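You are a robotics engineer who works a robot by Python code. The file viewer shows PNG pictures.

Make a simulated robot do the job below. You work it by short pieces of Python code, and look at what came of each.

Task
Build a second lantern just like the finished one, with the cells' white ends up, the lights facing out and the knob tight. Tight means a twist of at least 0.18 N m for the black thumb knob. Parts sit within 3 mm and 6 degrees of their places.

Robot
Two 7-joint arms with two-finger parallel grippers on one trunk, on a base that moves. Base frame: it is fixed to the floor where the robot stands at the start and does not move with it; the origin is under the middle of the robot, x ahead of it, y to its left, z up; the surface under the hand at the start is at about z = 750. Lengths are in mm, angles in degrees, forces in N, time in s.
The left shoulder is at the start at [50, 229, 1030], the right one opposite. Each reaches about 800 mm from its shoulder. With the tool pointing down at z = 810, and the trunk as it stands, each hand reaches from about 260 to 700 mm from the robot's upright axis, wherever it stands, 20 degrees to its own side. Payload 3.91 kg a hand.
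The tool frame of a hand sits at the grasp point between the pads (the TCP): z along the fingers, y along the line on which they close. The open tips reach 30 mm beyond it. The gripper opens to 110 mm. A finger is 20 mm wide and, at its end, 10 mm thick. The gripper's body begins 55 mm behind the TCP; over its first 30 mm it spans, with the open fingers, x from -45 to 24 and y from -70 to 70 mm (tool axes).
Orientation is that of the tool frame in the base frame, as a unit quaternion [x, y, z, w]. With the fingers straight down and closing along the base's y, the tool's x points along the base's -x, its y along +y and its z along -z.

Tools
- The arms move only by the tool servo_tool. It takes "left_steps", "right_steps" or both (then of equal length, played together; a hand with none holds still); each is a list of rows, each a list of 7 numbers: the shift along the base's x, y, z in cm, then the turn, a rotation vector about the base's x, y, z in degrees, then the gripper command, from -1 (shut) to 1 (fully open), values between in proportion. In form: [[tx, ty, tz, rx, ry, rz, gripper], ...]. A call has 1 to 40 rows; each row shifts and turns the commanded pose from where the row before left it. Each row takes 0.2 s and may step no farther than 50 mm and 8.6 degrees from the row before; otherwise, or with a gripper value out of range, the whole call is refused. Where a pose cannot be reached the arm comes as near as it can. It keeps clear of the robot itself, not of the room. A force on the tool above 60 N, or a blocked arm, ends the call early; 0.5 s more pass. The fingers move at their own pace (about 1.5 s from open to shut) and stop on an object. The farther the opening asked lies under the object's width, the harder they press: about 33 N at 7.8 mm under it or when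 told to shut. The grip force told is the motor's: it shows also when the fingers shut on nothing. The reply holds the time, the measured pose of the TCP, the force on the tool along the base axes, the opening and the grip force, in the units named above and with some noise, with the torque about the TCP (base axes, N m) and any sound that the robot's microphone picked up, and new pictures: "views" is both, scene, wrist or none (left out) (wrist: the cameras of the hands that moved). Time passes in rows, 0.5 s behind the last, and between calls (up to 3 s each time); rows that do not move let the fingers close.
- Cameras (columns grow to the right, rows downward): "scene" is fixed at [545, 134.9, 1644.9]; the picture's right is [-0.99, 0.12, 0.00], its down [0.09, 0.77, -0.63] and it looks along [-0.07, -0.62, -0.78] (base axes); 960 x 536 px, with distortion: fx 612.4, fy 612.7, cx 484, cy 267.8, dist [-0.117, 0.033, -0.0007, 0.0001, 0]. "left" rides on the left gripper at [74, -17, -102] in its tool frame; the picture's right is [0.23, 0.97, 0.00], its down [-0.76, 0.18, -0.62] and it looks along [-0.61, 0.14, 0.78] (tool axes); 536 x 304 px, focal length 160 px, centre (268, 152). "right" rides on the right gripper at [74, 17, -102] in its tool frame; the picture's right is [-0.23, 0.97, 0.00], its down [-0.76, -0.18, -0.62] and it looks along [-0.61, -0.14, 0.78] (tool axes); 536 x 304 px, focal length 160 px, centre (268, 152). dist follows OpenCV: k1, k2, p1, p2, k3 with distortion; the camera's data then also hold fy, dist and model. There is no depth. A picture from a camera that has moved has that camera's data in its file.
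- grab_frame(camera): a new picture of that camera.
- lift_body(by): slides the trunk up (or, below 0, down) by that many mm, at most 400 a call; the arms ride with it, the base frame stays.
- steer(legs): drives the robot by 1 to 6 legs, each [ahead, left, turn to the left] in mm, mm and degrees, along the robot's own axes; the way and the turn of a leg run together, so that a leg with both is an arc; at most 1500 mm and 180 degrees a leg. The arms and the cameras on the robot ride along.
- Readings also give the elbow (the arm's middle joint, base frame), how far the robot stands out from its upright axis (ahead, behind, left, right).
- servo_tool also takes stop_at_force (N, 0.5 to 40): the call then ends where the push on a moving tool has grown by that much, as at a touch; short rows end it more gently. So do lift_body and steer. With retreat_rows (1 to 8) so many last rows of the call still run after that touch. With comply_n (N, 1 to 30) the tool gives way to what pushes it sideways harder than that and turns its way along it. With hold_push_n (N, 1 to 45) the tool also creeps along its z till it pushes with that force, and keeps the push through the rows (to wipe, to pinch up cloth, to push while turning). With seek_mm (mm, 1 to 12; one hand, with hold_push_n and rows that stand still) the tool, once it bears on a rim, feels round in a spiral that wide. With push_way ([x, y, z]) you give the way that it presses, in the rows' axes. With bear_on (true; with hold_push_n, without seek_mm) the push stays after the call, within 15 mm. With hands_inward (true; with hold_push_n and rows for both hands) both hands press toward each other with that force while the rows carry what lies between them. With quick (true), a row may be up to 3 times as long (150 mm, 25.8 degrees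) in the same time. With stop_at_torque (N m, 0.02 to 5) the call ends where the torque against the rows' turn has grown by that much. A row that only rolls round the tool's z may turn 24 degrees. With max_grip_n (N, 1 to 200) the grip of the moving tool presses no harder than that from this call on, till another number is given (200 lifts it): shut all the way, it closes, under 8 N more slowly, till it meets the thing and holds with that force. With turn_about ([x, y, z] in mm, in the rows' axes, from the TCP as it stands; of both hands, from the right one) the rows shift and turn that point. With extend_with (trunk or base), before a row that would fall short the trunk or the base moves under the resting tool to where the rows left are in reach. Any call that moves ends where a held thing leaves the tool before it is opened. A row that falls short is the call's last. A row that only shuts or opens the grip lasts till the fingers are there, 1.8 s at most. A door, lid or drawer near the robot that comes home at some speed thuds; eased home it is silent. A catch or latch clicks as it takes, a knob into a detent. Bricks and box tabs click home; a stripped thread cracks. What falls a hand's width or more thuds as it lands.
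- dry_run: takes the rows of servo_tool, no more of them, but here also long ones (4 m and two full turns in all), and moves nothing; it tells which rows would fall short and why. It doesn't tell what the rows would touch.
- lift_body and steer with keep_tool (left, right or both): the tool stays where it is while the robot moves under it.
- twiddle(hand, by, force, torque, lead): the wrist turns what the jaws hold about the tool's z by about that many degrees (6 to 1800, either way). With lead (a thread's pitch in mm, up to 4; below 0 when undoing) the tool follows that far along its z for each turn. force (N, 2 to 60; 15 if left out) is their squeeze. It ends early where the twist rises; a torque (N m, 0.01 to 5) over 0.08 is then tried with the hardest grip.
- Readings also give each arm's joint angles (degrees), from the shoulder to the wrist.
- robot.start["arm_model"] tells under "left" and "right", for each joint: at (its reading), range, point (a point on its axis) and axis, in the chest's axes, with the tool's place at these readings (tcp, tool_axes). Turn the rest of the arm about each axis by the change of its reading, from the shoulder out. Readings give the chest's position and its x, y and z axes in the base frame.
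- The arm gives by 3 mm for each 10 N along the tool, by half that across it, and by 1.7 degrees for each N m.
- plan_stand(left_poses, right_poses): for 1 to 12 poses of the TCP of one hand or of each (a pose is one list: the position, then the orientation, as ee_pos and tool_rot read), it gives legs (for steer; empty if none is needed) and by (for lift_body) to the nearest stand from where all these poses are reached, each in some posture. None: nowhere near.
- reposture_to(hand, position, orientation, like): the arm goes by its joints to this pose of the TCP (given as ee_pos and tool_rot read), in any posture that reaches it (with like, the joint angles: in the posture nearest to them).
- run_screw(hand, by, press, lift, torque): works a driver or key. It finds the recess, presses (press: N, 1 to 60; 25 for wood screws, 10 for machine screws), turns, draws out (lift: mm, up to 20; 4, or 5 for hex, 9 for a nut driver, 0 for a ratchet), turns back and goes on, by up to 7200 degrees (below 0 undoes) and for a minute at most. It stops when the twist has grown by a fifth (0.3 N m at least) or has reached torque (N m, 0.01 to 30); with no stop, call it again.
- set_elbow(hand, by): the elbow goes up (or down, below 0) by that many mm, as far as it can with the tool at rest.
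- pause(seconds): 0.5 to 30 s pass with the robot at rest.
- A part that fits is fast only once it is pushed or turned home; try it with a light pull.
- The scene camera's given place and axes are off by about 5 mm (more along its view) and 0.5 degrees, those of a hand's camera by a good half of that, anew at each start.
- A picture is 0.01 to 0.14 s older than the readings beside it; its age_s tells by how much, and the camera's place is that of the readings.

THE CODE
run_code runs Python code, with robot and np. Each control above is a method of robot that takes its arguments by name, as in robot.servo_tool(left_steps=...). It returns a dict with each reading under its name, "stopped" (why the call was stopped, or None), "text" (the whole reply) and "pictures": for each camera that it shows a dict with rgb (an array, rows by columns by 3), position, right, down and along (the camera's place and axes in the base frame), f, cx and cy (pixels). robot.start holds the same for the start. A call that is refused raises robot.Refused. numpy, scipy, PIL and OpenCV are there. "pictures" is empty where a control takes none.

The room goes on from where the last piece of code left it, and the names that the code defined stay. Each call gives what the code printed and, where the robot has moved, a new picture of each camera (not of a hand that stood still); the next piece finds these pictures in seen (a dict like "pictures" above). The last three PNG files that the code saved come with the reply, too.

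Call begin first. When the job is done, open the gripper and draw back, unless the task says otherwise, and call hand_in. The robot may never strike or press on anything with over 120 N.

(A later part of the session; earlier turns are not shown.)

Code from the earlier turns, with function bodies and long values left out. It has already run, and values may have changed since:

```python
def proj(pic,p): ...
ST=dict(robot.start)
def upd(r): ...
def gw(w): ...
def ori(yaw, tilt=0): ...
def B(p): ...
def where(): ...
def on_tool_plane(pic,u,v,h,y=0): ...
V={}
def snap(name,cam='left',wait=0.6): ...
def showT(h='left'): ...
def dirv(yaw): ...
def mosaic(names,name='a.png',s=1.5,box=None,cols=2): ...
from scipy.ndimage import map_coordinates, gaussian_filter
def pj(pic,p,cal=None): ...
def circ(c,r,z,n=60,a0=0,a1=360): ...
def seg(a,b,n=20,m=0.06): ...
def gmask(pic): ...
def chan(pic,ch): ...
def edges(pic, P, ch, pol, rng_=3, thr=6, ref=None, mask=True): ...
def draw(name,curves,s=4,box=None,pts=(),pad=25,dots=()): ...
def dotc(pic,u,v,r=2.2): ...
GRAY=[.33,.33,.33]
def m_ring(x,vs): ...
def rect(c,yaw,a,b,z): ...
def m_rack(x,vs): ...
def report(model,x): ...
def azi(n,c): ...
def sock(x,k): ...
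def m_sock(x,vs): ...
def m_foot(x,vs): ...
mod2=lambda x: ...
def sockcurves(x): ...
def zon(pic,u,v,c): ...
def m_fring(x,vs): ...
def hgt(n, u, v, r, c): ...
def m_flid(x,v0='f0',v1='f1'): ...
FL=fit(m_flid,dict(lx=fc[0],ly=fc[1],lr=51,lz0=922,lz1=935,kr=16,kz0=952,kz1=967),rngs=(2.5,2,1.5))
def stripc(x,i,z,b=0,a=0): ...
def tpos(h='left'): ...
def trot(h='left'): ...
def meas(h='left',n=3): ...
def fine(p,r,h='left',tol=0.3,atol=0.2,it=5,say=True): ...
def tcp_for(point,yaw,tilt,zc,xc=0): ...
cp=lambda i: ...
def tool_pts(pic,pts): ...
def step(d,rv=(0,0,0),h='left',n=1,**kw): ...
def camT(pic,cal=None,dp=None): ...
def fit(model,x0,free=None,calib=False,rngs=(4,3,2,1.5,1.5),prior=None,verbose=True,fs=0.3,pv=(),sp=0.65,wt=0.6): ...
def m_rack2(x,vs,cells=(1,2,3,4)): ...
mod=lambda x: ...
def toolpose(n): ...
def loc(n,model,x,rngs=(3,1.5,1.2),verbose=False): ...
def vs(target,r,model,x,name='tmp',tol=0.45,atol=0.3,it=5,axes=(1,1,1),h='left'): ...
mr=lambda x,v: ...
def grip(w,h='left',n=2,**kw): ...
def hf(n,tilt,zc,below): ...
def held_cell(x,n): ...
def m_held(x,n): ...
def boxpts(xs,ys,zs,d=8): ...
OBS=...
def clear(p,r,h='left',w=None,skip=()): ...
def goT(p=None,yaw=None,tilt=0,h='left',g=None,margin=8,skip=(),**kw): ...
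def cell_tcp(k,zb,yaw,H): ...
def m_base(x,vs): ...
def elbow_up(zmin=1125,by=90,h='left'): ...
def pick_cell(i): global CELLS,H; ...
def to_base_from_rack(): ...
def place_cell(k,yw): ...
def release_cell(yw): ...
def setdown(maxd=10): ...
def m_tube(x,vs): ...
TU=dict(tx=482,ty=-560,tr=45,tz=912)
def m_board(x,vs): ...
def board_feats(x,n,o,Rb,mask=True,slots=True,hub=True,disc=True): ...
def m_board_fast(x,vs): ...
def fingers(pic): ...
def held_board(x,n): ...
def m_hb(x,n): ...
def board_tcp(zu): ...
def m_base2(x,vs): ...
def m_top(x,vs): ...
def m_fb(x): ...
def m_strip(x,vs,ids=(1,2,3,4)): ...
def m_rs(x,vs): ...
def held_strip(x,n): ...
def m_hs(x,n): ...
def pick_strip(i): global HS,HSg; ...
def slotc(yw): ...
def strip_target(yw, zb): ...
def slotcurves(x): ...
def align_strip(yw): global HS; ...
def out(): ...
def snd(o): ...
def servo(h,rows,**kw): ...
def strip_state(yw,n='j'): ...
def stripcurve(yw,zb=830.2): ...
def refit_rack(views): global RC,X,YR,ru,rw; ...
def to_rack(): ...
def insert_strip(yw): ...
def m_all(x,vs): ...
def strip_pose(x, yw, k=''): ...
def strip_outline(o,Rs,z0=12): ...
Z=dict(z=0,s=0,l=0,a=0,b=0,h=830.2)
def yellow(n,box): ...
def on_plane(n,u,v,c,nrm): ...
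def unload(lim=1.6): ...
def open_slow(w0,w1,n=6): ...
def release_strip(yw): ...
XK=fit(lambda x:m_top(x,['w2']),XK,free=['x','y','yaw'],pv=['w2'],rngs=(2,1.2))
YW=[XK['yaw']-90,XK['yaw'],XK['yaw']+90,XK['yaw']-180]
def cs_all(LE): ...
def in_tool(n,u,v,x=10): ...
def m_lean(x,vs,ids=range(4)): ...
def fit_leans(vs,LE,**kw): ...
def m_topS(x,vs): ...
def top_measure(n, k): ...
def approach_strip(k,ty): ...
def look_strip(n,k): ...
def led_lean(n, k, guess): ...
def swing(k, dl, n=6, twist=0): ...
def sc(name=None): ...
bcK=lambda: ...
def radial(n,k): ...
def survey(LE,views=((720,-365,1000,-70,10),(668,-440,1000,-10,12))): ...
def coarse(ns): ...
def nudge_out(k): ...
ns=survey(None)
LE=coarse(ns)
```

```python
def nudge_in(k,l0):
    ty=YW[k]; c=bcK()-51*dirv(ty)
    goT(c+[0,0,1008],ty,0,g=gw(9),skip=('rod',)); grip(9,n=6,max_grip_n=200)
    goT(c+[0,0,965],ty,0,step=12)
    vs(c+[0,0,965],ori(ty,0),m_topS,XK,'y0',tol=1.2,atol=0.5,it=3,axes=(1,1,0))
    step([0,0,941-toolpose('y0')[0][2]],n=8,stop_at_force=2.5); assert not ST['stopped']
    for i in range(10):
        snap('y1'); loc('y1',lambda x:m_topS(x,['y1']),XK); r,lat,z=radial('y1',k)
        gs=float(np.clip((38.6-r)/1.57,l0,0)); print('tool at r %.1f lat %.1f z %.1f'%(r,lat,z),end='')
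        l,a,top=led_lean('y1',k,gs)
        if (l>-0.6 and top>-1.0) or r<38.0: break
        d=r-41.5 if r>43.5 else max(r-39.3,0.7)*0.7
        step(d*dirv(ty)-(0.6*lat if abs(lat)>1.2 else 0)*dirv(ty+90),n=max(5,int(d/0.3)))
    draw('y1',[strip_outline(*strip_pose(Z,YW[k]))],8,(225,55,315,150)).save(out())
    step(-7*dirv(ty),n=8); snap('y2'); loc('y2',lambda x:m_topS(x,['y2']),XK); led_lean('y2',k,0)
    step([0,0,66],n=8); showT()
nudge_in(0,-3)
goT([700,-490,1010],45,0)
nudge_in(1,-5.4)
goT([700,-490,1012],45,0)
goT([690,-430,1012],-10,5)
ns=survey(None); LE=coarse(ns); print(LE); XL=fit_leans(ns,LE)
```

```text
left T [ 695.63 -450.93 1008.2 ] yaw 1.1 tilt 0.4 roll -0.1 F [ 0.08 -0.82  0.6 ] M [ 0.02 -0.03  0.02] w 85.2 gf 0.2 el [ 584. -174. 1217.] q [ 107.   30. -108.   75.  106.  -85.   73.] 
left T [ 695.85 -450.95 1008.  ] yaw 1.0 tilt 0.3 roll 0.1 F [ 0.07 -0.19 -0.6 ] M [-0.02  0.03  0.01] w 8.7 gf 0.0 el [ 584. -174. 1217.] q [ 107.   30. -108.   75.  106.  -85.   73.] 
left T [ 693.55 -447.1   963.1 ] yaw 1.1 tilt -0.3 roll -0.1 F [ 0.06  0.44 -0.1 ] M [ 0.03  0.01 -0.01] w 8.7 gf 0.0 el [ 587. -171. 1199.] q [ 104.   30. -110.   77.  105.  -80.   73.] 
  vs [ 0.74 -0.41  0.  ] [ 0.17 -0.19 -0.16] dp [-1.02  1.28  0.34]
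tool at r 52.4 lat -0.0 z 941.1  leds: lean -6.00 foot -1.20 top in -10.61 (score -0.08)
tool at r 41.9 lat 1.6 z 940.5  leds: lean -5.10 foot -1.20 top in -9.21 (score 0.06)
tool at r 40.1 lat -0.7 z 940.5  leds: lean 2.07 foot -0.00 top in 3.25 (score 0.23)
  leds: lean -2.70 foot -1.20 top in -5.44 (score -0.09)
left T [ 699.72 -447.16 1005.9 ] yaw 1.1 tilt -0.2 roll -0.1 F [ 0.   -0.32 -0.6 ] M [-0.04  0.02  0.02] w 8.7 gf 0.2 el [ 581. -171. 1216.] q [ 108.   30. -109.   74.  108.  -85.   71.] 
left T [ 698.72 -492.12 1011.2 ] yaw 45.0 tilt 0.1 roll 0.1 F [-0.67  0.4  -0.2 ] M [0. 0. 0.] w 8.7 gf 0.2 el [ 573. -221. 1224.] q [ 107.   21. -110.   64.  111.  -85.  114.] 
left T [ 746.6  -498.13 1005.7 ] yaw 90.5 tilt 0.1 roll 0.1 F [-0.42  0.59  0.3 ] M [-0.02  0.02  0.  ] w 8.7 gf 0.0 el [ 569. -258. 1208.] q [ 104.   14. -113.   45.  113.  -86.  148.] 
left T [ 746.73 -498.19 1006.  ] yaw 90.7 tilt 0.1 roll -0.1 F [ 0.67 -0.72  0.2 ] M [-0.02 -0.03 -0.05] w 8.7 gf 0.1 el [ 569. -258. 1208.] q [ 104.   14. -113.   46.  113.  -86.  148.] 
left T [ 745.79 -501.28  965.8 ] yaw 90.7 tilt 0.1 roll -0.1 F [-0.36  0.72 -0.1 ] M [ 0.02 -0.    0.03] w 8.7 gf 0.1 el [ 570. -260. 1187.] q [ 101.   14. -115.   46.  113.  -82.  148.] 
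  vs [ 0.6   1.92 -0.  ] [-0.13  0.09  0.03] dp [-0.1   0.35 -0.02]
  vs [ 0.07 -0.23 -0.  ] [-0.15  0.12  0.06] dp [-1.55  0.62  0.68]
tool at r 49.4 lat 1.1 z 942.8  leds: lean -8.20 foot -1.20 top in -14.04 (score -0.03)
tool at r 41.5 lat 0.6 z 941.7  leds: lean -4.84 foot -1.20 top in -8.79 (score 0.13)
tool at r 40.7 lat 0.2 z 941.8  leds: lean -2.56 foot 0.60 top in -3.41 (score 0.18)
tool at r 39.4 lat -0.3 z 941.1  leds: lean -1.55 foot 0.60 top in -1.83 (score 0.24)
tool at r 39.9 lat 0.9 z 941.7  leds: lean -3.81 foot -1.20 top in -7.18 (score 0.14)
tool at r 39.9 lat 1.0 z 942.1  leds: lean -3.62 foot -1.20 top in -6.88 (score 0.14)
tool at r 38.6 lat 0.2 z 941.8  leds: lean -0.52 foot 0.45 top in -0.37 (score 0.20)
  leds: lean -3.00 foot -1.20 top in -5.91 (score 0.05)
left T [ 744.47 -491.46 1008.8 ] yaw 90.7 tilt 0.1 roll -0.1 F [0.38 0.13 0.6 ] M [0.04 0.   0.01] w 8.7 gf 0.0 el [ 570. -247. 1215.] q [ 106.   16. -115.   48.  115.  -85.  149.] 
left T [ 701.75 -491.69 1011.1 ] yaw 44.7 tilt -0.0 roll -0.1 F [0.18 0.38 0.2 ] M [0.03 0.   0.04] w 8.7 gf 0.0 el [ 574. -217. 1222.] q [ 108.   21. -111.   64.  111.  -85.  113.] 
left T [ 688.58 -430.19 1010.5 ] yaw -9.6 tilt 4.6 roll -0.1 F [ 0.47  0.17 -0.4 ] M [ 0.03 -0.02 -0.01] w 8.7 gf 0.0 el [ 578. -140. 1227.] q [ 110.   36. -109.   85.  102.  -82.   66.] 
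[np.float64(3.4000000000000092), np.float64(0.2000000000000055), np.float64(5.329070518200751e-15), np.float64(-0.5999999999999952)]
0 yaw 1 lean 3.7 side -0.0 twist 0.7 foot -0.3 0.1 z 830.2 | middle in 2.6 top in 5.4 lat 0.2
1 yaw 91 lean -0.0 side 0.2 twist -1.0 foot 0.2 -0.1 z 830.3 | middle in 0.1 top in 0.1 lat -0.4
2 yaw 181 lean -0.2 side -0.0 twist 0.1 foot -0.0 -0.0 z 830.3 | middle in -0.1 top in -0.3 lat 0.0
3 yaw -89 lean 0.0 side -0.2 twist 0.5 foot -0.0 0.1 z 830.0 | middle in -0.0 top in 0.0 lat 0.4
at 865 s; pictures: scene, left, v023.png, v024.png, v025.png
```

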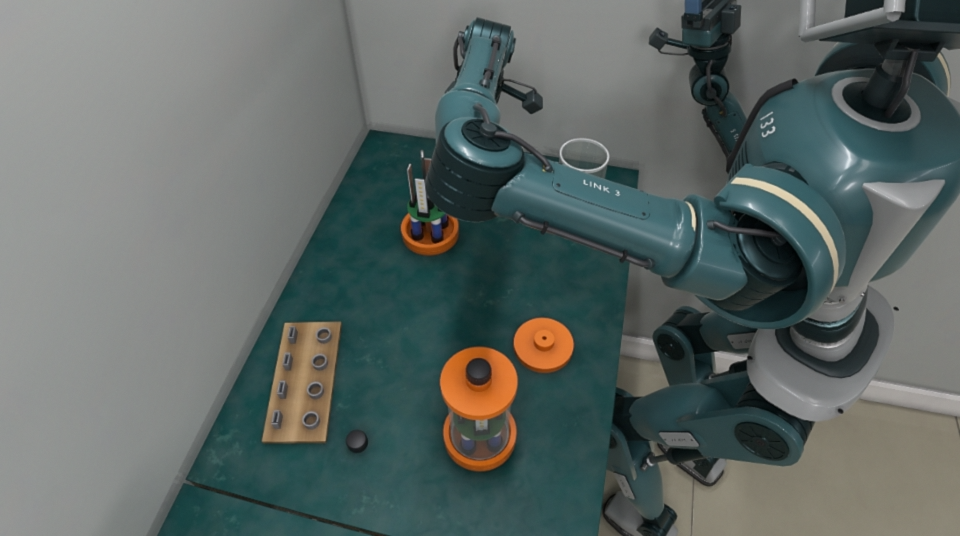

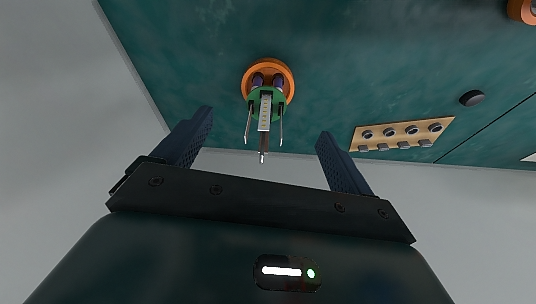

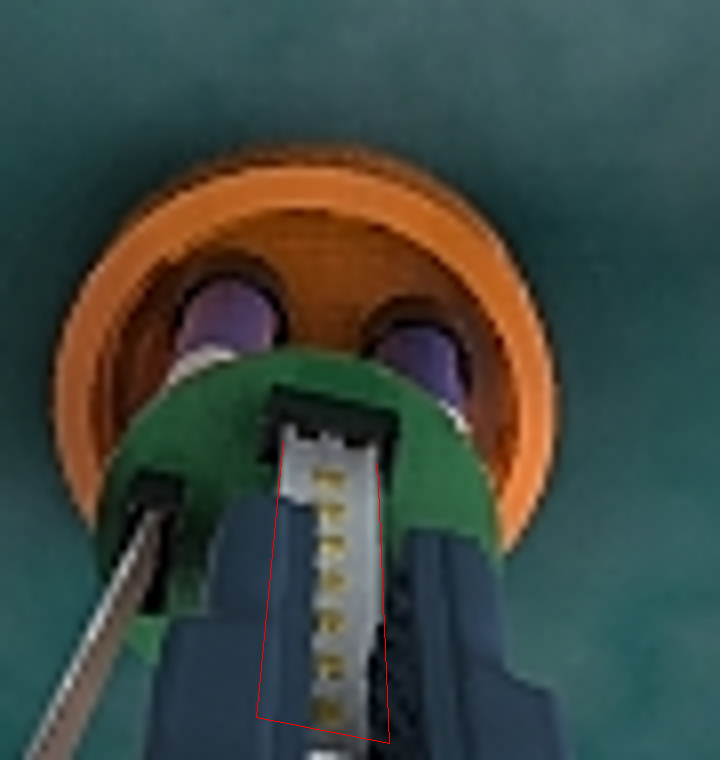

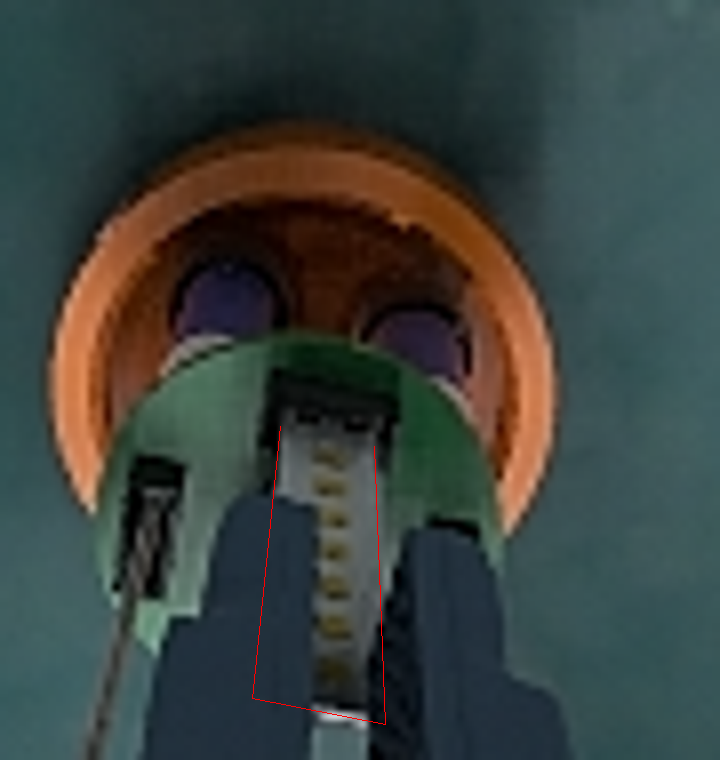

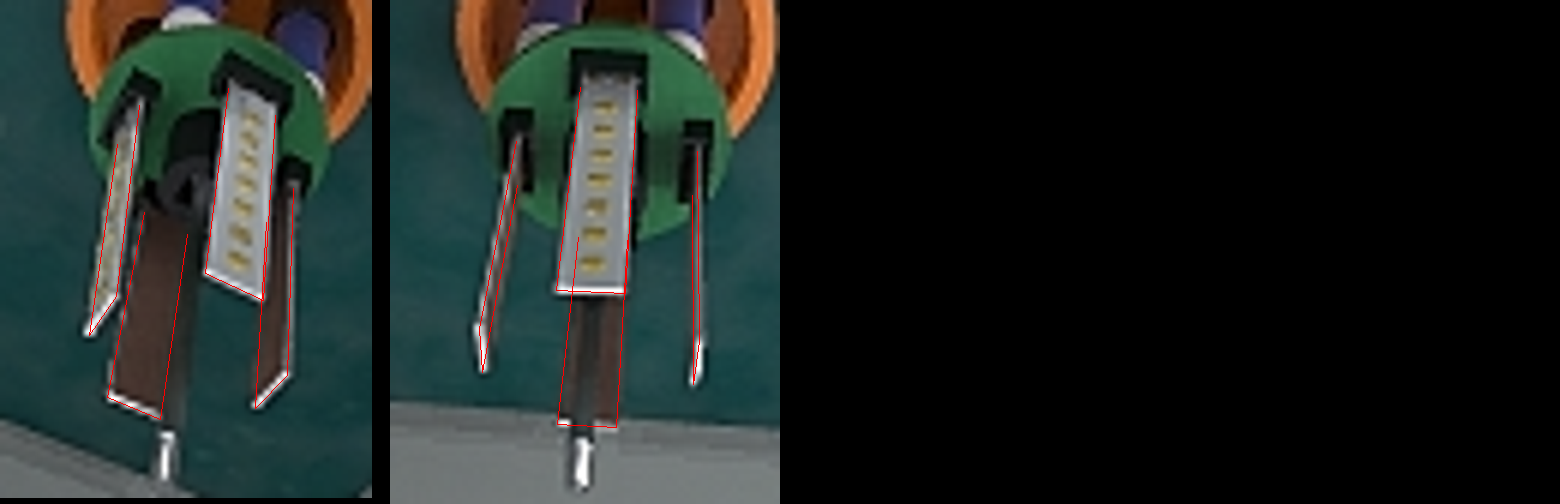

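```python
goT([700,-445,1012],0,3,g=gw(11.5)); grip(11.5,n=8)
nudge_out(0)
goT([700,-430,1012],-20,3,skip=('rod',))
ns=survey(None); LE=coarse(ns); print(LE); XL=fit_leans(ns,LE)
```

```text
left T [ 701.61 -444.7  1011.5 ] yaw 0.1 tilt 3.0 roll 0.3 F [ 0.64 -0.31  0.3 ] M [0.04 0.01 0.03] w 14.1 gf 0.0 el [ 580. -168. 1222.] q [ 108.   31. -108.   77.  104.  -85.   73.] 
left T [ 701.8  -444.63 1011.4 ] yaw 0.1 tilt 3.0 roll 0.3 F [ 0.17 -0.79 -0.7 ] M [-0.    0.03  0.  ] w 11.7 gf 0.1 el [ 580. -168. 1222.] q [ 108.   31. -108.   77.  104.  -85.   73.] 
left T [ 741.99 -448.36 1008.5 ] yaw 0.7 tilt 0.1 roll -0.5 F [-0.57 -0.2   0.2 ] M [0.01 0.   0.01] w 11.7 gf 0.2 el [ 583. -188. 1209.] q [ 105.   26. -108.   61.  107.  -87.   62.] 
left T [ 741.96 -448.27 1008.6 ] yaw 0.7 tilt 0.1 roll -0.5 F [0.5 0.7 0.1] M [ 0.04 -0.04  0.  ] w 11.7 gf 0.1 el [ 583. -188. 1209.] q [ 105.   26. -108.   61.  107.  -87.   62.] 
  vs [ 0.77  0.15 -0.  ] [0.4  0.12 0.25] dp [-1.51 -0.11 -0.37]
  vs [3.14 2.07 0.  ] [0.43 0.09 0.1 ] dp [-0.81 -0.39  0.7 ]
  vs [ 0.17 -0.75  0.  ] [-0.08 -0.03  0.14] dp [-0.84  0.12 -0.32]
face at r 13.0 lat 1.9 z 941.6  leds: lean 3.30 foot -0.15 top in 5.03 (score 0.41)
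face at r 21.8 lat 1.3 z 941.5  leds: lean 2.21 foot 0.15 top in 3.62 (score 0.38)
face at r 24.1 lat 1.0 z 941.5  leds: lean 1.04 foot -0.15 top in 1.48 (score 0.40)
face at r 24.8 lat 0.6 z 942.3  leds: lean 0.15 foot 0.30 top in 0.54 (score 0.38)
  leds: lean -2.85 foot -0.15 top in -4.62 (score 0.37)
left T [ 737.33 -447.45 1006.  ] yaw 0.8 tilt -0.0 roll 0.1 F [-0.05 -0.76 -0.4 ] M [ 0.04 -0.01  0.  ] w 11.7 gf 0.1 el [ 586. -189. 1206.] q [ 105.   27. -107.   63.  106.  -87.   63.] 
left T [ 698.74 -426.21 1011.9 ] yaw -20.1 tilt 3.0 roll 0.1 F [ 0.54 -0.34 -1.1 ] M [ 0.04 -0.01 -0.02] w 11.7 gf 0.1 el [ 585. -147. 1213.] q [ 108.   35. -107.   81.  103.  -84.   53.] 
[np.float64(-3.1999999999999975), np.float64(0.2000000000000055), np.float64(5.329070518200751e-15), np.float64(-0.5999999999999952)]
0 yaw 1 lean -3.2 side -0.1 twist 1.5 foot 0.1 0.2 z 830.3 | middle in -2.3 top in -4.8 lat 0.3
1 yaw 91 lean 0.1 side 0.2 twist -0.9 foot 0.1 -0.1 z 830.3 | middle in 0.2 top in 0.2 lat -0.4
2 yaw 181 lean -0.2 side -0.1 twist -0.3 foot -0.0 0.0 z 830.3 | middle in -0.2 top in -0.3 lat 0.2
3 yaw -89 lean -0.2 side -0.1 twist -1.1 foot -0.1 0.0 z 830.3 | middle in -0.3 top in -0.4 lat 0.2
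at 900 s; pictures: scene, v026.png, v027.png
```

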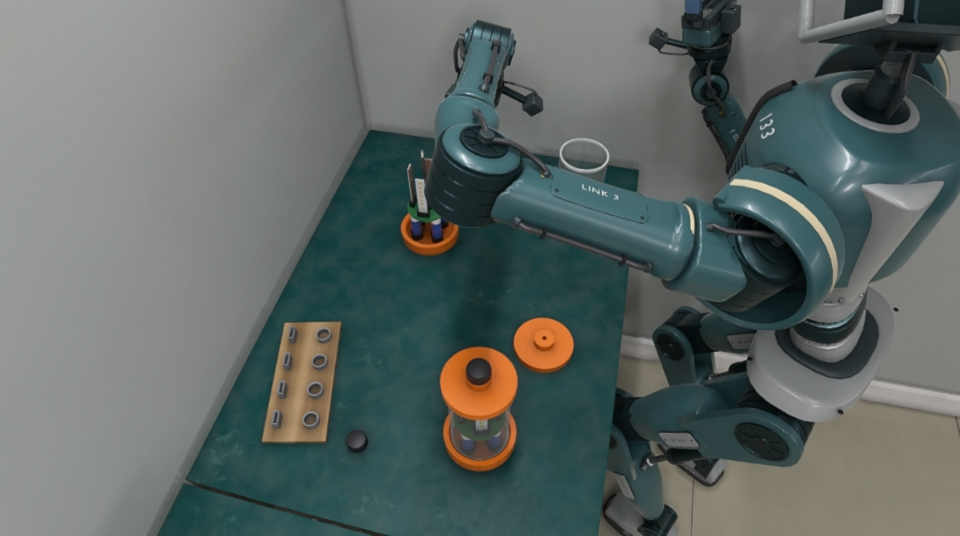

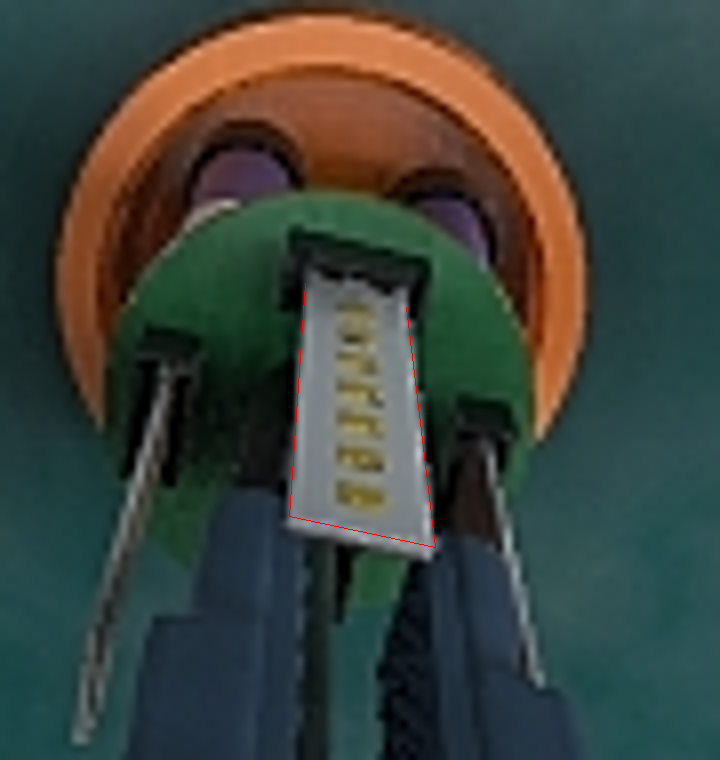

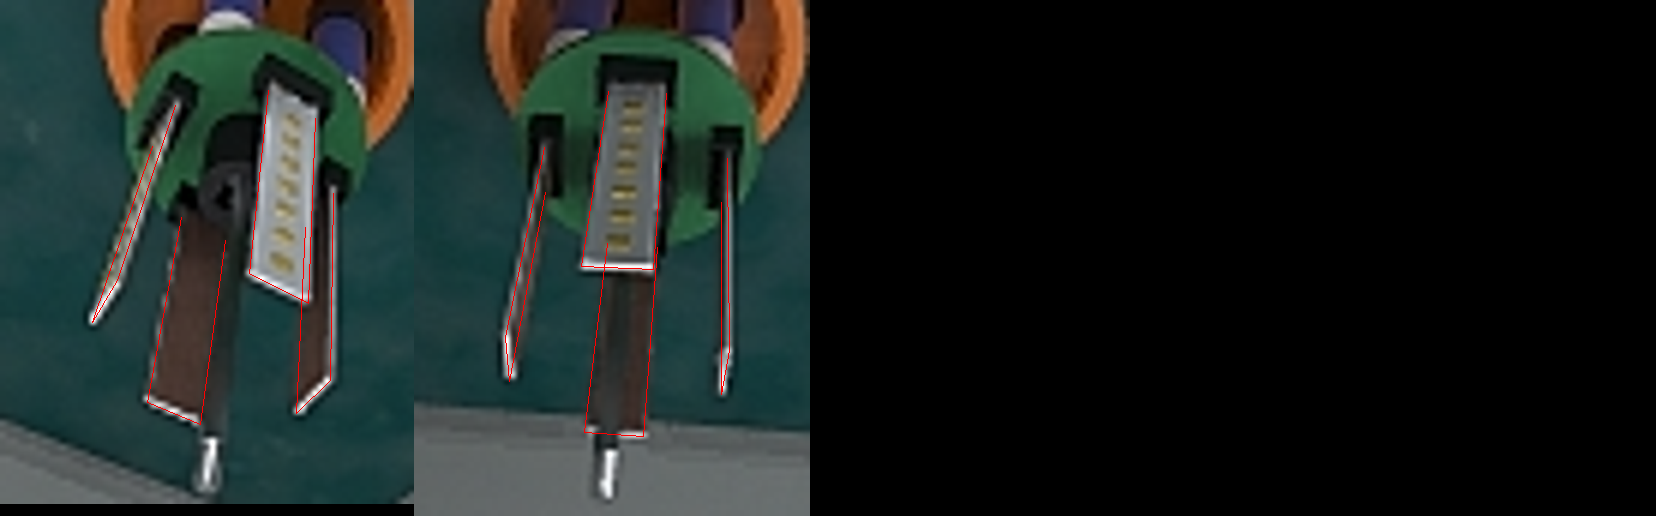

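```python
def led_lean(n,k,guess,span=3):
    im=V[n]['rgb'].astype(float); Yl=np.clip(((im[...,0]+im[...,1])/2-im[...,2])/(im.sum(2)/3+15),0,None)
    best=[]; gy,gz=np.meshgrid([-1.5,0,1.5],[-1,0,1]); P=np.array([[-1.3,y,23+10*i+z] for i in range(7) for y,z in zip(gy.ravel(),gz.ravel())]); cam=camT(V[n])
    for l in np.arange(guess-span,guess+span+.01,0.1):
        for a in np.arange(-0.6,0.61,0.2):
            o,Rs=strip_pose(dict(Z,l=l,a=a),YW[k]); uv=proj(cam,o+Rs.apply(P))
            best.append((map_coordinates(Yl,[uv[:,1],uv[:,0]],order=1).mean(),l,a))
    s,l,a=max(best); top=a+90*np.sin(np.radians(l)); print('  leds: lean %.2f foot %.2f top in %.2f (score %.2f)'%(l,a,top,s)); return l,a,top
def nudge_in(k,l0):
    ty=YW[k]; c=bcK()-49*dirv(ty)
    goT(c+[0,0,1008],ty,0,g=gw(10),skip=('rod',)); grip(10,n=8)
    goT(c+[0,0,965],ty,0,step=12)
    vs(c+[0,0,965],ori(ty,0),m_topS,XK,'y0',tol=1.2,atol=0.5,it=3,axes=(1,1,0))
    step([0,0,941-toolpose('y0')[0][2]],n=8,stop_at_force=2.5); assert not ST['stopped']
    for i in range(10):
        snap('y1',wait=2.5); loc('y1',lambda x:m_topS(x,['y1']),XK); r,lat,z=radial('y1',k)
        print('tool at r %.1f lat %.1f z %.1f'%(r,lat,z),end='')
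        l,a,top=led_lean('y1',k,0,5.6)
        if top>-0.9 or r<38.0: break
        d=r-42.2 if r>44 else max(r-39.3,0.7)*0.45
        step(d*dirv(ty),n=max(8,int(d/0.2)))
    step(-4*dirv(ty),n=1); snap('y2',wait=2.5); loc('y2',lambda x:m_topS(x,['y2']),XK); led_lean('y2',k,0,5.6)
    draw('y2',[strip_outline(*strip_pose(Z,YW[k]))],8,(225,55,315,150)).save(out())
    step(-5*dirv(ty)+[0,0,66],n=8); showT()
nudge_in(0,-3)
ns=survey(None); LE=coarse(ns); print(LE); XL=fit_leans(ns,LE)
```

```text
left T [ 696.28 -447.63 1009.  ] yaw 0.7 tilt -0.2 roll -0.5 F [-0.11  1.23  0.8 ] M [ 0.   -0.04  0.  ] w 26.2 gf 0.1 el [ 582. -165. 1208.] q [ 106.   31. -106.   75.  106.  -86.   72.] 
left T [ 696.31 -447.72 1008.9 ] yaw 0.7 tilt 0.1 roll -0.3 F [-0.33  0.63  0.1 ] M [-0.01  0.01  0.02] w 10.2 gf 0.0 el [ 582. -165. 1208.] q [ 106.   31. -106.   75.  105.  -86.   72.] 
left T [ 696.07 -450.35  964.7 ] yaw 1.1 tilt -0.0 roll 0.1 F [0.21 0.92 0.6 ] M [-0.   -0.02  0.03] w 10.2 gf 0.0 el [ 587. -171. 1191.] q [ 102.   31. -107.   76.  103.  -83.   74.] 
  vs [ 1.11  1.72 -0.  ] [ 0.06  0.   -0.34] dp [ 0.13  1.12 -0.01]
  vs [-0.31 -0.34  0.  ] [-0.08  0.04 -0.22] dp [-0.84  0.25  0.63]
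tool at r 48.6 lat -1.2 z 942.0  leds: lean -3.40 foot 0.00 top in -5.34 (score 0.29)
tool at r 40.9 lat -1.2 z 941.6  leds: lean -1.40 foot -0.20 top in -2.40 (score 0.36)
tool at r 41.0 lat -1.3 z 941.6  leds: lean -1.60 foot -0.20 top in -2.71 (score 0.36)
tool at r 40.2 lat 0.1 z 941.3  leds: lean -1.60 foot 0.00 top in -2.51 (score 0.27)
tool at r 40.2 lat 0.1 z 941.4  leds: lean -1.60 foot 0.00 top in -2.51 (score 0.27)
tool at r 40.2 lat 0.1 z 941.4  leds: lean -1.60 foot 0.00 top in -2.51 (score 0.27)
tool at r 40.2 lat 0.1 z 941.3  leds: lean -1.70 foot 0.00 top in -2.67 (score 0.27)
tool at r 40.2 lat 0.1 z 941.5  leds: lean -1.60 foot 0.00 top in -2.51 (score 0.27)
tool at r 38.9 lat 0.0 z 943.6  leds: lean 2.40 foot 0.20 top in 3.97 (score 0.29)
  leds: lean 2.20 foot -0.20 top in 3.25 (score 0.25)
left T [ 694.74 -448.69 1005.9 ] yaw 1.1 tilt -0.0 roll 0.1 F [-0.98 -0.24  0.3 ] M [-0.01  0.01 -0.02] w 10.2 gf 0.1 el [ 584. -172. 1211.] q [ 106.   30. -106.   75.  105.  -86.   73.] 
[np.float64(2.800000000000008), np.float64(0.2000000000000055), np.float64(5.329070518200751e-15), np.float64(-0.5999999999999952)]
0 yaw 1 lean 3.3 side 0.0 twist 0.4 foot -0.3 0.2 z 830.2 | middle in 2.3 top in 4.8 lat 0.2
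1 yaw 91 lean 0.1 side 0.1 twist -0.8 foot 0.1 -0.1 z 830.2 | middle in 0.2 top in 0.3 lat -0.3
2 yaw 181 lean -0.1 side -0.1 twist -0.3 foot -0.0 0.0 z 830.3 | middle in -0.1 top in -0.2 lat 0.1
3 yaw -89 lean -0.1 side -0.2 twist -0.4 foot -0.2 -0.0 z 830.2 | middle in -0.2 top in -0.3 lat 0.4
at 960 s; pictures: scene, v028.png, v029.png
```

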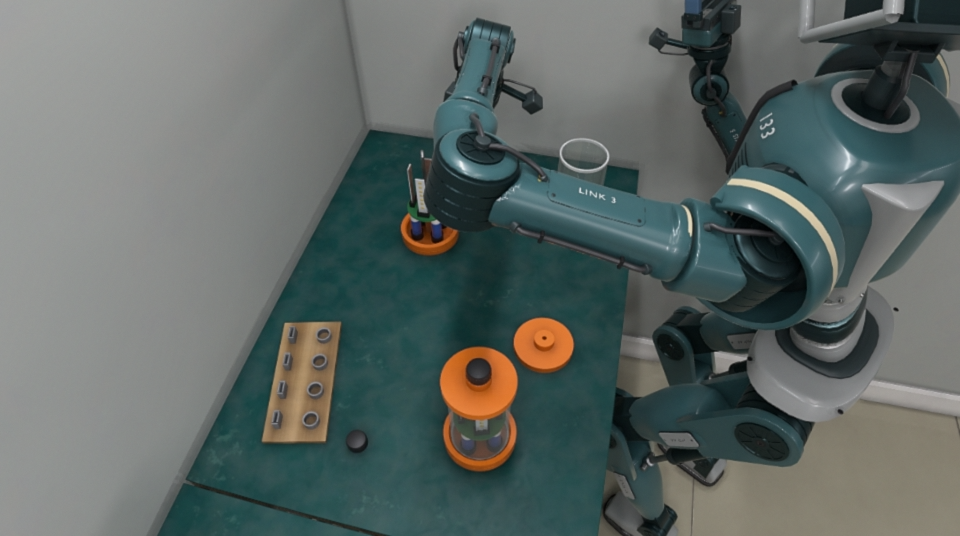

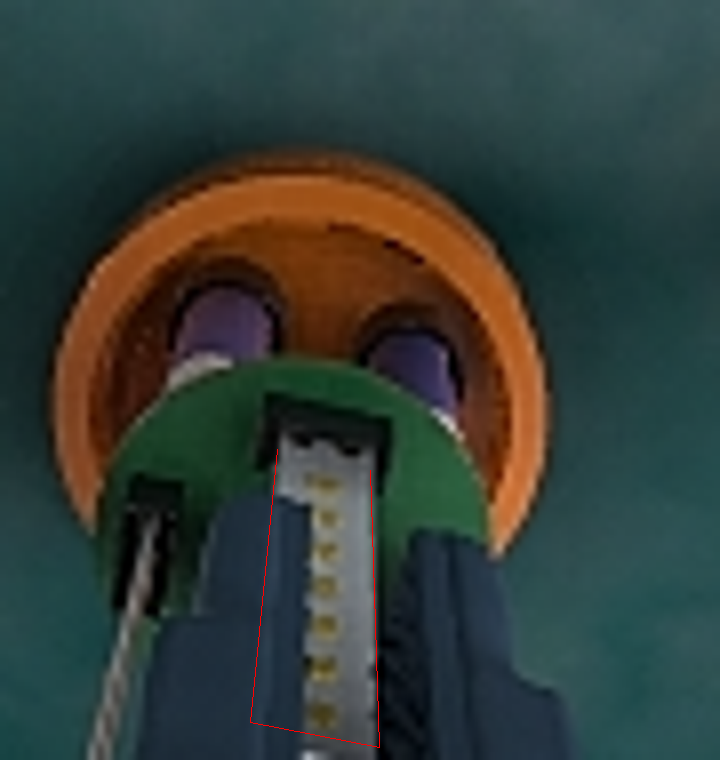

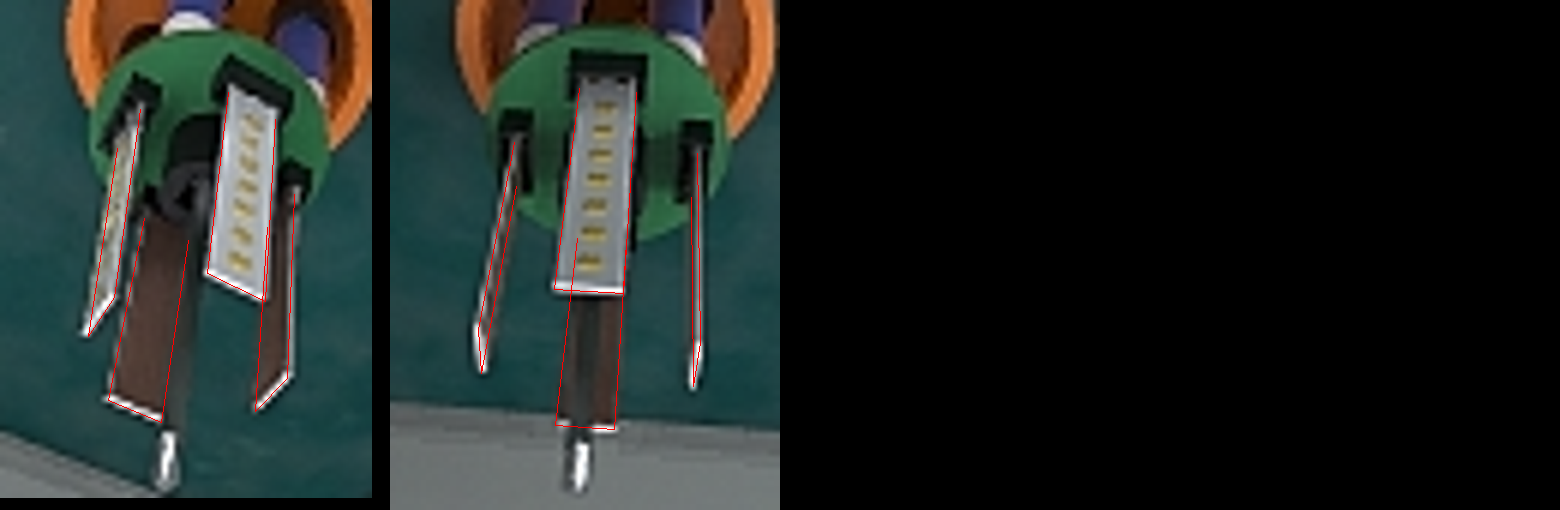

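```python
def edge_lean(n,k):
    best=[]; I=chan(V[n],GRAY); cam=camT(V[n]); s=np.sign((cam['position']-slotc(YW[k]))@dirv(YW[k]+90))
    for l in np.arange(-6,6.01,0.1):
        o,Rs=strip_pose(dict(Z,l=l,a=-0.1*l),YW[k]); f=lambda dx:map_coordinates(I,proj(cam,o+Rs.apply([[dx,8*s,z] for z in np.linspace(25,78,25)]))[:,::-1].T,order=1).mean()
        best.append((f(0)-0.5*(f(2.2)+f(-2.2)),l))
    b,l=max(best); print('  edge lean %.1f (%.0f)'%(l,b)); return l
def cage(k,ty,w0=14):
    c=slotc(YW[k]); u=dirv(YW[k]); ax=np.abs(u).round()
    goT(c+[0,0,1008],ty,0,g=gw(w0),skip=('rod',)); grip(w0,n=8)
    vs(c+[0,0,1005],ori(ty,0),m_topS,XK,'y0',tol=0.8,atol=0.4,it=5,axes=(1,1,0))
    l=edge_lean('y0',k)
    draw('y0',[strip_outline(*strip_pose(dict(Z,l=l,a=-0.1*l),YW[k]))],8,(225,45,315,150)).save(out())
    return l
l=cage(0,YW[3])
```

```text
left T [ 716.44 -448.94 1008.2 ] yaw -89.8 tilt 0.3 roll -0.0 F [-0.29  0.22  0.3 ] M [0.01 0.03 0.02] w 13.6 gf 0.0 el [ 585. -174. 1192.] q [102.  30. -99.  69. 101. -90. -22.] 
left T [ 716.5  -448.81 1008.1 ] yaw -89.5 tilt 0.2 roll 0.0 F [0.37 0.45 0.5 ] M [-0.02 -0.02 -0.01] w 13.6 gf 0.0 el [ 585. -174. 1192.] q [102.  30. -99.  69. 100. -90. -21.] 
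  vs [ 1.92  1.13 -0.  ] [0.1  0.15 0.33] dp [-1.01 -1.63  0.52]
  vs [-0.09 -0.71 -0.  ] [-0.19 -0.02 -0.11] dp [-0.57  1.42 -0.29]
  edge lean 2.7 (82)
at 966 s; pictures: scene, left, v030.png
```

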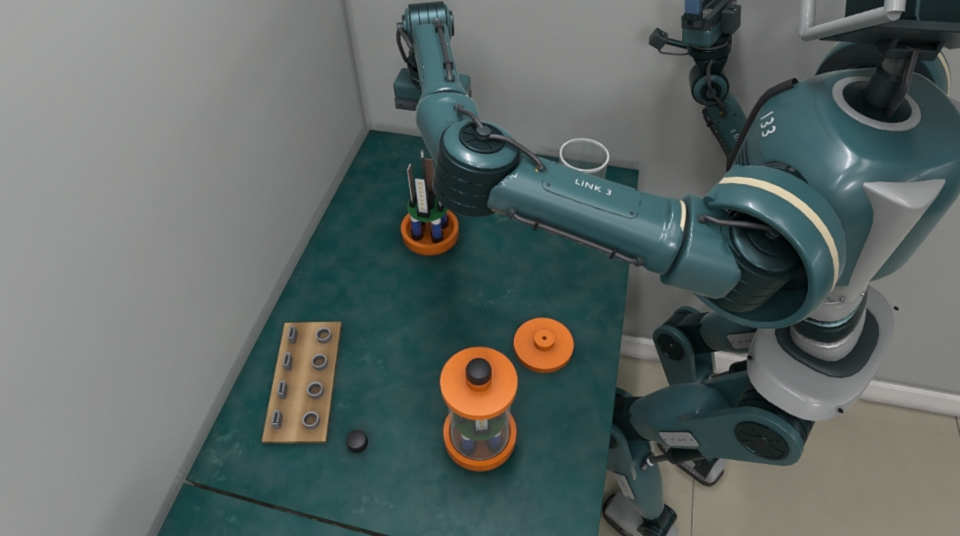

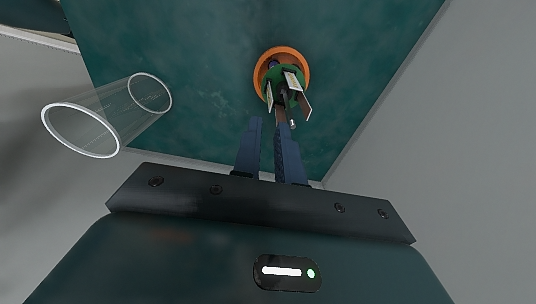

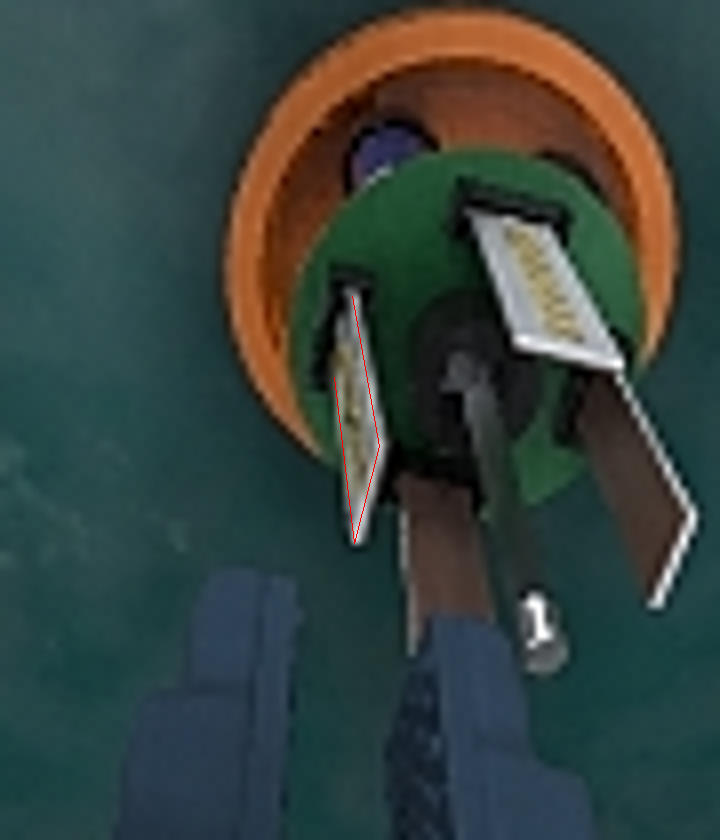

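```python
k=0; ty=YW[3]; c=slotc(YW[0]); u=dirv(YW[0])
step(0.4*u+[0,0,956-toolpose('y0')[0][2]],n=10,stop_at_force=2.5); assert not ST['stopped']
vs(c+0.5*u+[0,0,956],ori(ty,0),m_topS,XK,'y0',tol=0.5,atol=0.6,it=5,axes=(1,0,0))
step([0,0,940-toolpose('y0')[0][2]],n=8,stop_at_force=2.5); assert not ST['stopped']
def centre_radial(target,u,tol=0.3,it=8,n='y1'):
    for i in range(it):
        snap(n); p,r=loc(n,lambda x:m_topS(x,[n]),XK); e=(target-p)@u; print('  radial err %.2f z %.1f'%(e,p[2]))
        if abs(e)<tol: break
        step(e*0.8*u+[0,0,1.2 if i%2 else -1.2],n=2)
    return e
e=centre_radial(c,u)
draw('y1',[strip_outline(*strip_pose(Z,YW[k]))]+fingers(V['y1']),8,(225,55,315,165)).save(out())
if abs(e)<0.5:
    grip(2.8,n=8,max_grip_n=4); upd(robot.pause(seconds=3)); showT(); snap('y2'); print((c-loc('y2',lambda x:m_topS(x,['y2']),XK)[0])@u)
    draw('y2',[strip_outline(*strip_pose(Z,YW[k]))],8,(225,55,315,165)).save(out())
```

```text
vs [ 1.38 -0.   -0.  ] [-0.19  0.04 -0.08] dp [-0.9   0.01 -0.1 ]
  vs [-0.81 -0.   -0.  ] [-0.29 -0.03 -0.12] dp [-0.07  0.62 -0.29]
  vs [-0.87 -0.   -0.  ] [-0.28 -0.02 -0.13] dp [-0.09  0.54 -0.19]
  vs [ 0.14  0.   -0.  ] [-0.31  0.01 -0.15] dp [-0.69  0.61 -0.58]
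  radial err 0.44 z 939.9
  radial err -1.00 z 937.9
  radial err 0.04 z 940.7
left T [ 719.46 -449.68  940.6 ] yaw -88.9 tilt -0.2 roll -0.3 F [-0.34 -0.23 -0.1 ] M [ 0.03 -0.01  0.  ] w 3.2 gf 0.0 el [ 589. -181. 1165.] q [  96.   29. -102.   69.   98.  -83.  -21.] 
left T [ 719.46 -449.68  940.5 ] yaw -88.9 tilt -0.2 roll -0.3 F [-0.32  0.31 -1.  ] M [ 0.01 -0.03 -0.04] w 3.2 gf 0.1 el [ 589. -181. 1165.] q [  96.   29. -102.   69.   98.  -83.  -21.] 
-0.30390318307755415
at 983 s; pictures: scene, left, v031.png, v032.png
```

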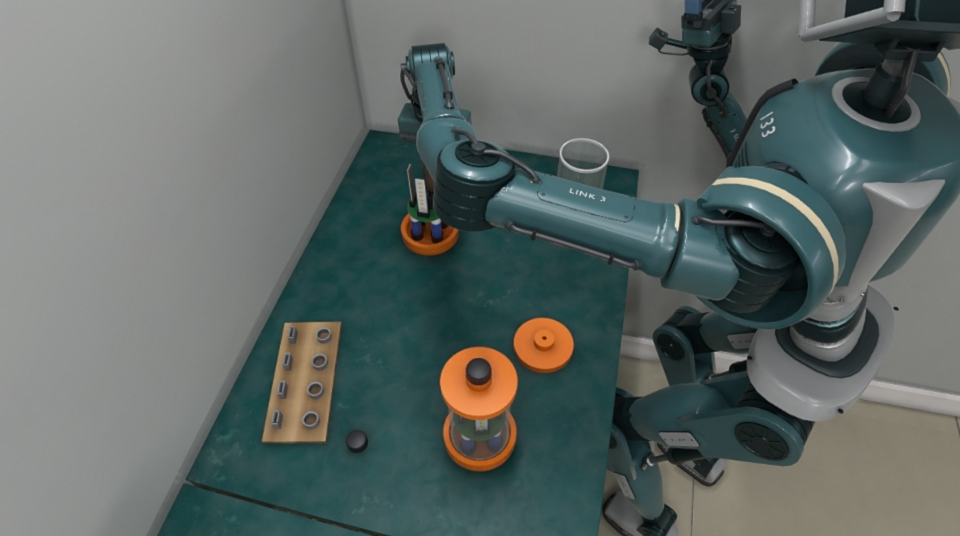

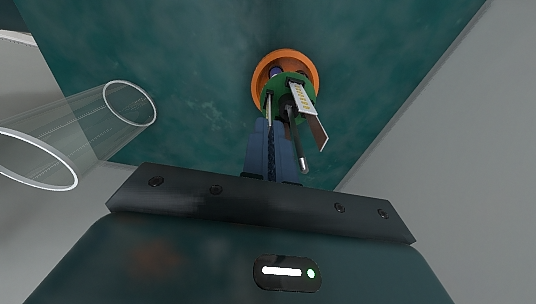

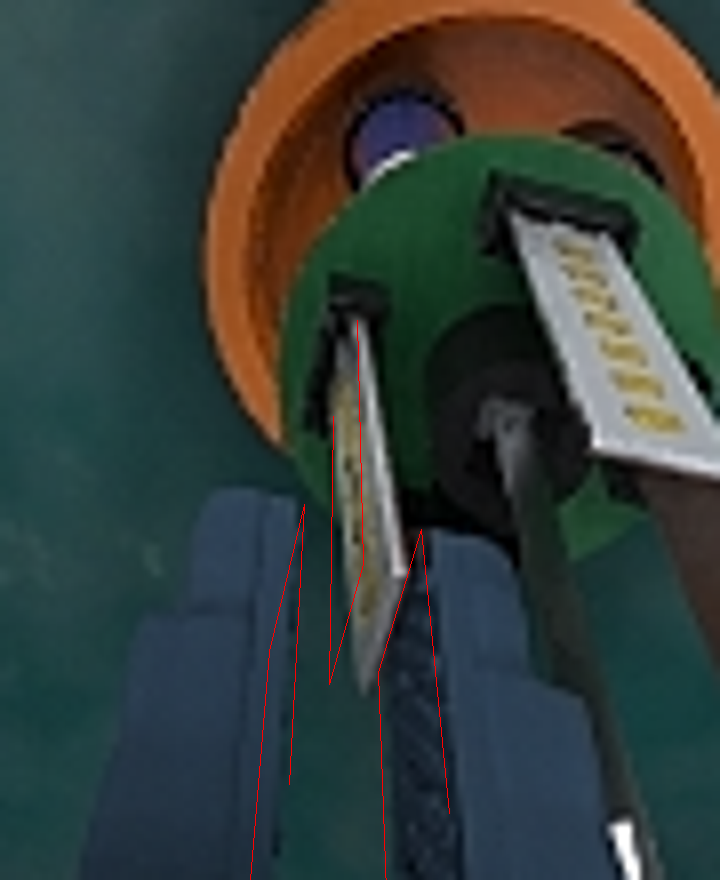

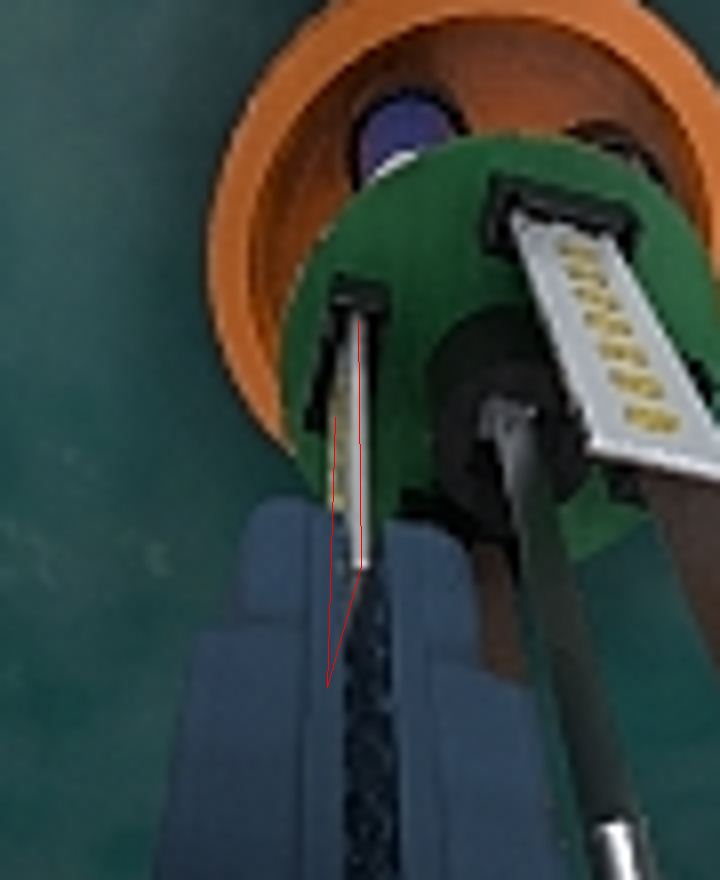

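```python
import inspect
showT()
print(OBS)
print(TU, FL)
```

```text
left T [ 719.46 -449.68  940.5 ] yaw -88.9 tilt -0.2 roll -0.3 F [ 0.86 -0.33  0.3 ] M [-0.    0.03  0.02] w 3.2 gf 0.0 el [ 589. -181. 1165.] q [  96.   29. -102.   69.   98.  -83.  -21.] 
{'fin': (558, -64, 56, 934), 'finknob': (558, -64, 16, 966), 'rod': (np.float64(745.2656196465709), np.float64(-448.76898652086254), 3, 961), 'tube': (477, -558, 46, 918), 'base': (np.float64(745.2656196465709), np.float64(-448.76898652086254), 55, 774)}
{'tx': 482, 'ty': -560, 'tr': 45, 'tz': 912} {'lx': np.float64(558.0595080794495), 'ly': np.float64(-65.26904889716985), 'lr': np.float64(50.52782940650686), 'lz0': np.float64(920.3610440268804), 'lz1': np.float64(933.190851740206), 'kr': np.float64(14.513903099391982), 'kz0': np.float64(946.4252527301047), 'kz1': np.float64(965.1045763094268)}
at 983 s; pictures: none, as the robot has not moved
```

```python
grip(12,n=12)
upd(robot.pause(seconds=1.5)); showT()
snap('c0')
step([0,0,66],n=8); showT()
grip(12,n=2,max_grip_n=200)
goT([715,-400,1015],-80,5,g=gw(60),skip=('rod',))
ns=survey(None); LE=coarse(ns); print(LE); XL=fit_leans(ns,LE)
```

```text
left T [ 719.46 -449.68  940.5 ] yaw -88.9 tilt -0.2 roll -0.3 F [-0.29  0.22  0.1 ] M [ 0.03 -0.03 -0.01] w 12.4 gf 0.1 el [ 589. -181. 1165.] q [  96.   29. -102.   69.   98.  -83.  -21.] 
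left T [ 719.46 -449.68  940.5 ] yaw -88.9 tilt -0.2 roll -0.3 F [ 0.17  1.01 -0.6 ] M [ 0.01  0.03 -0.01] w 12.4 gf 0.0 el [ 589. -181. 1165.] q [  96.   29. -102.   69.   98.  -83.  -21.] 
left T [ 718.81 -448.74 1004.2 ] yaw -88.9 tilt -0.2 roll -0.3 F [-0.5  -0.39  0.4 ] M [-0.02  0.    0.  ] w 12.4 gf 0.0 el [ 586. -179. 1195.] q [ 102.   29. -100.   68.  101.  -90.  -22.] 
left T [ 718.78 -448.65 1004.2 ] yaw -88.9 tilt -0.2 roll -0.3 F [-0.13  0.38 -0.2 ] M [ 0.01 -0.03 -0.02] w 12.4 gf 0.0 el [ 586. -179. 1195.] q [ 102.   29. -100.   68.  101.  -90.  -22.] 
left T [ 715.12 -398.86 1015.7 ] yaw -80.3 tilt 5.0 roll 0.0 F [-0.23  0.66 -0.2 ] M [-0.01  0.03  0.  ] w 60.2 gf 0.0 el [ 583. -111. 1198.] q [ 104.   42. -100.   81.  102.  -86.  -12.] 
[np.float64(5.20000000000001), np.float64(0.2000000000000055), np.float64(5.329070518200751e-15), np.float64(-0.7999999999999954)]
0 yaw 1 lean 5.2 side -0.3 twist 0.4 foot -0.5 -0.0 z 830.2 | middle in 3.6 top in 7.7 lat 0.6
1 yaw 91 lean 0.2 side 0.2 twist -1.2 foot 0.2 -0.1 z 830.3 | middle in 0.3 top in 0.4 lat -0.5
2 yaw 181 lean -0.1 side 0.1 twist 0.5 foot 0.0 0.0 z 830.2 | middle in -0.1 top in -0.2 lat -0.2
3 yaw -89 lean -0.5 side 0.0 twist -0.2 foot 0.1 0.1 z 830.3 | middle in -0.2 top in -0.6 lat 0.0
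at 996 s; pictures: scene, left, v033.png
```

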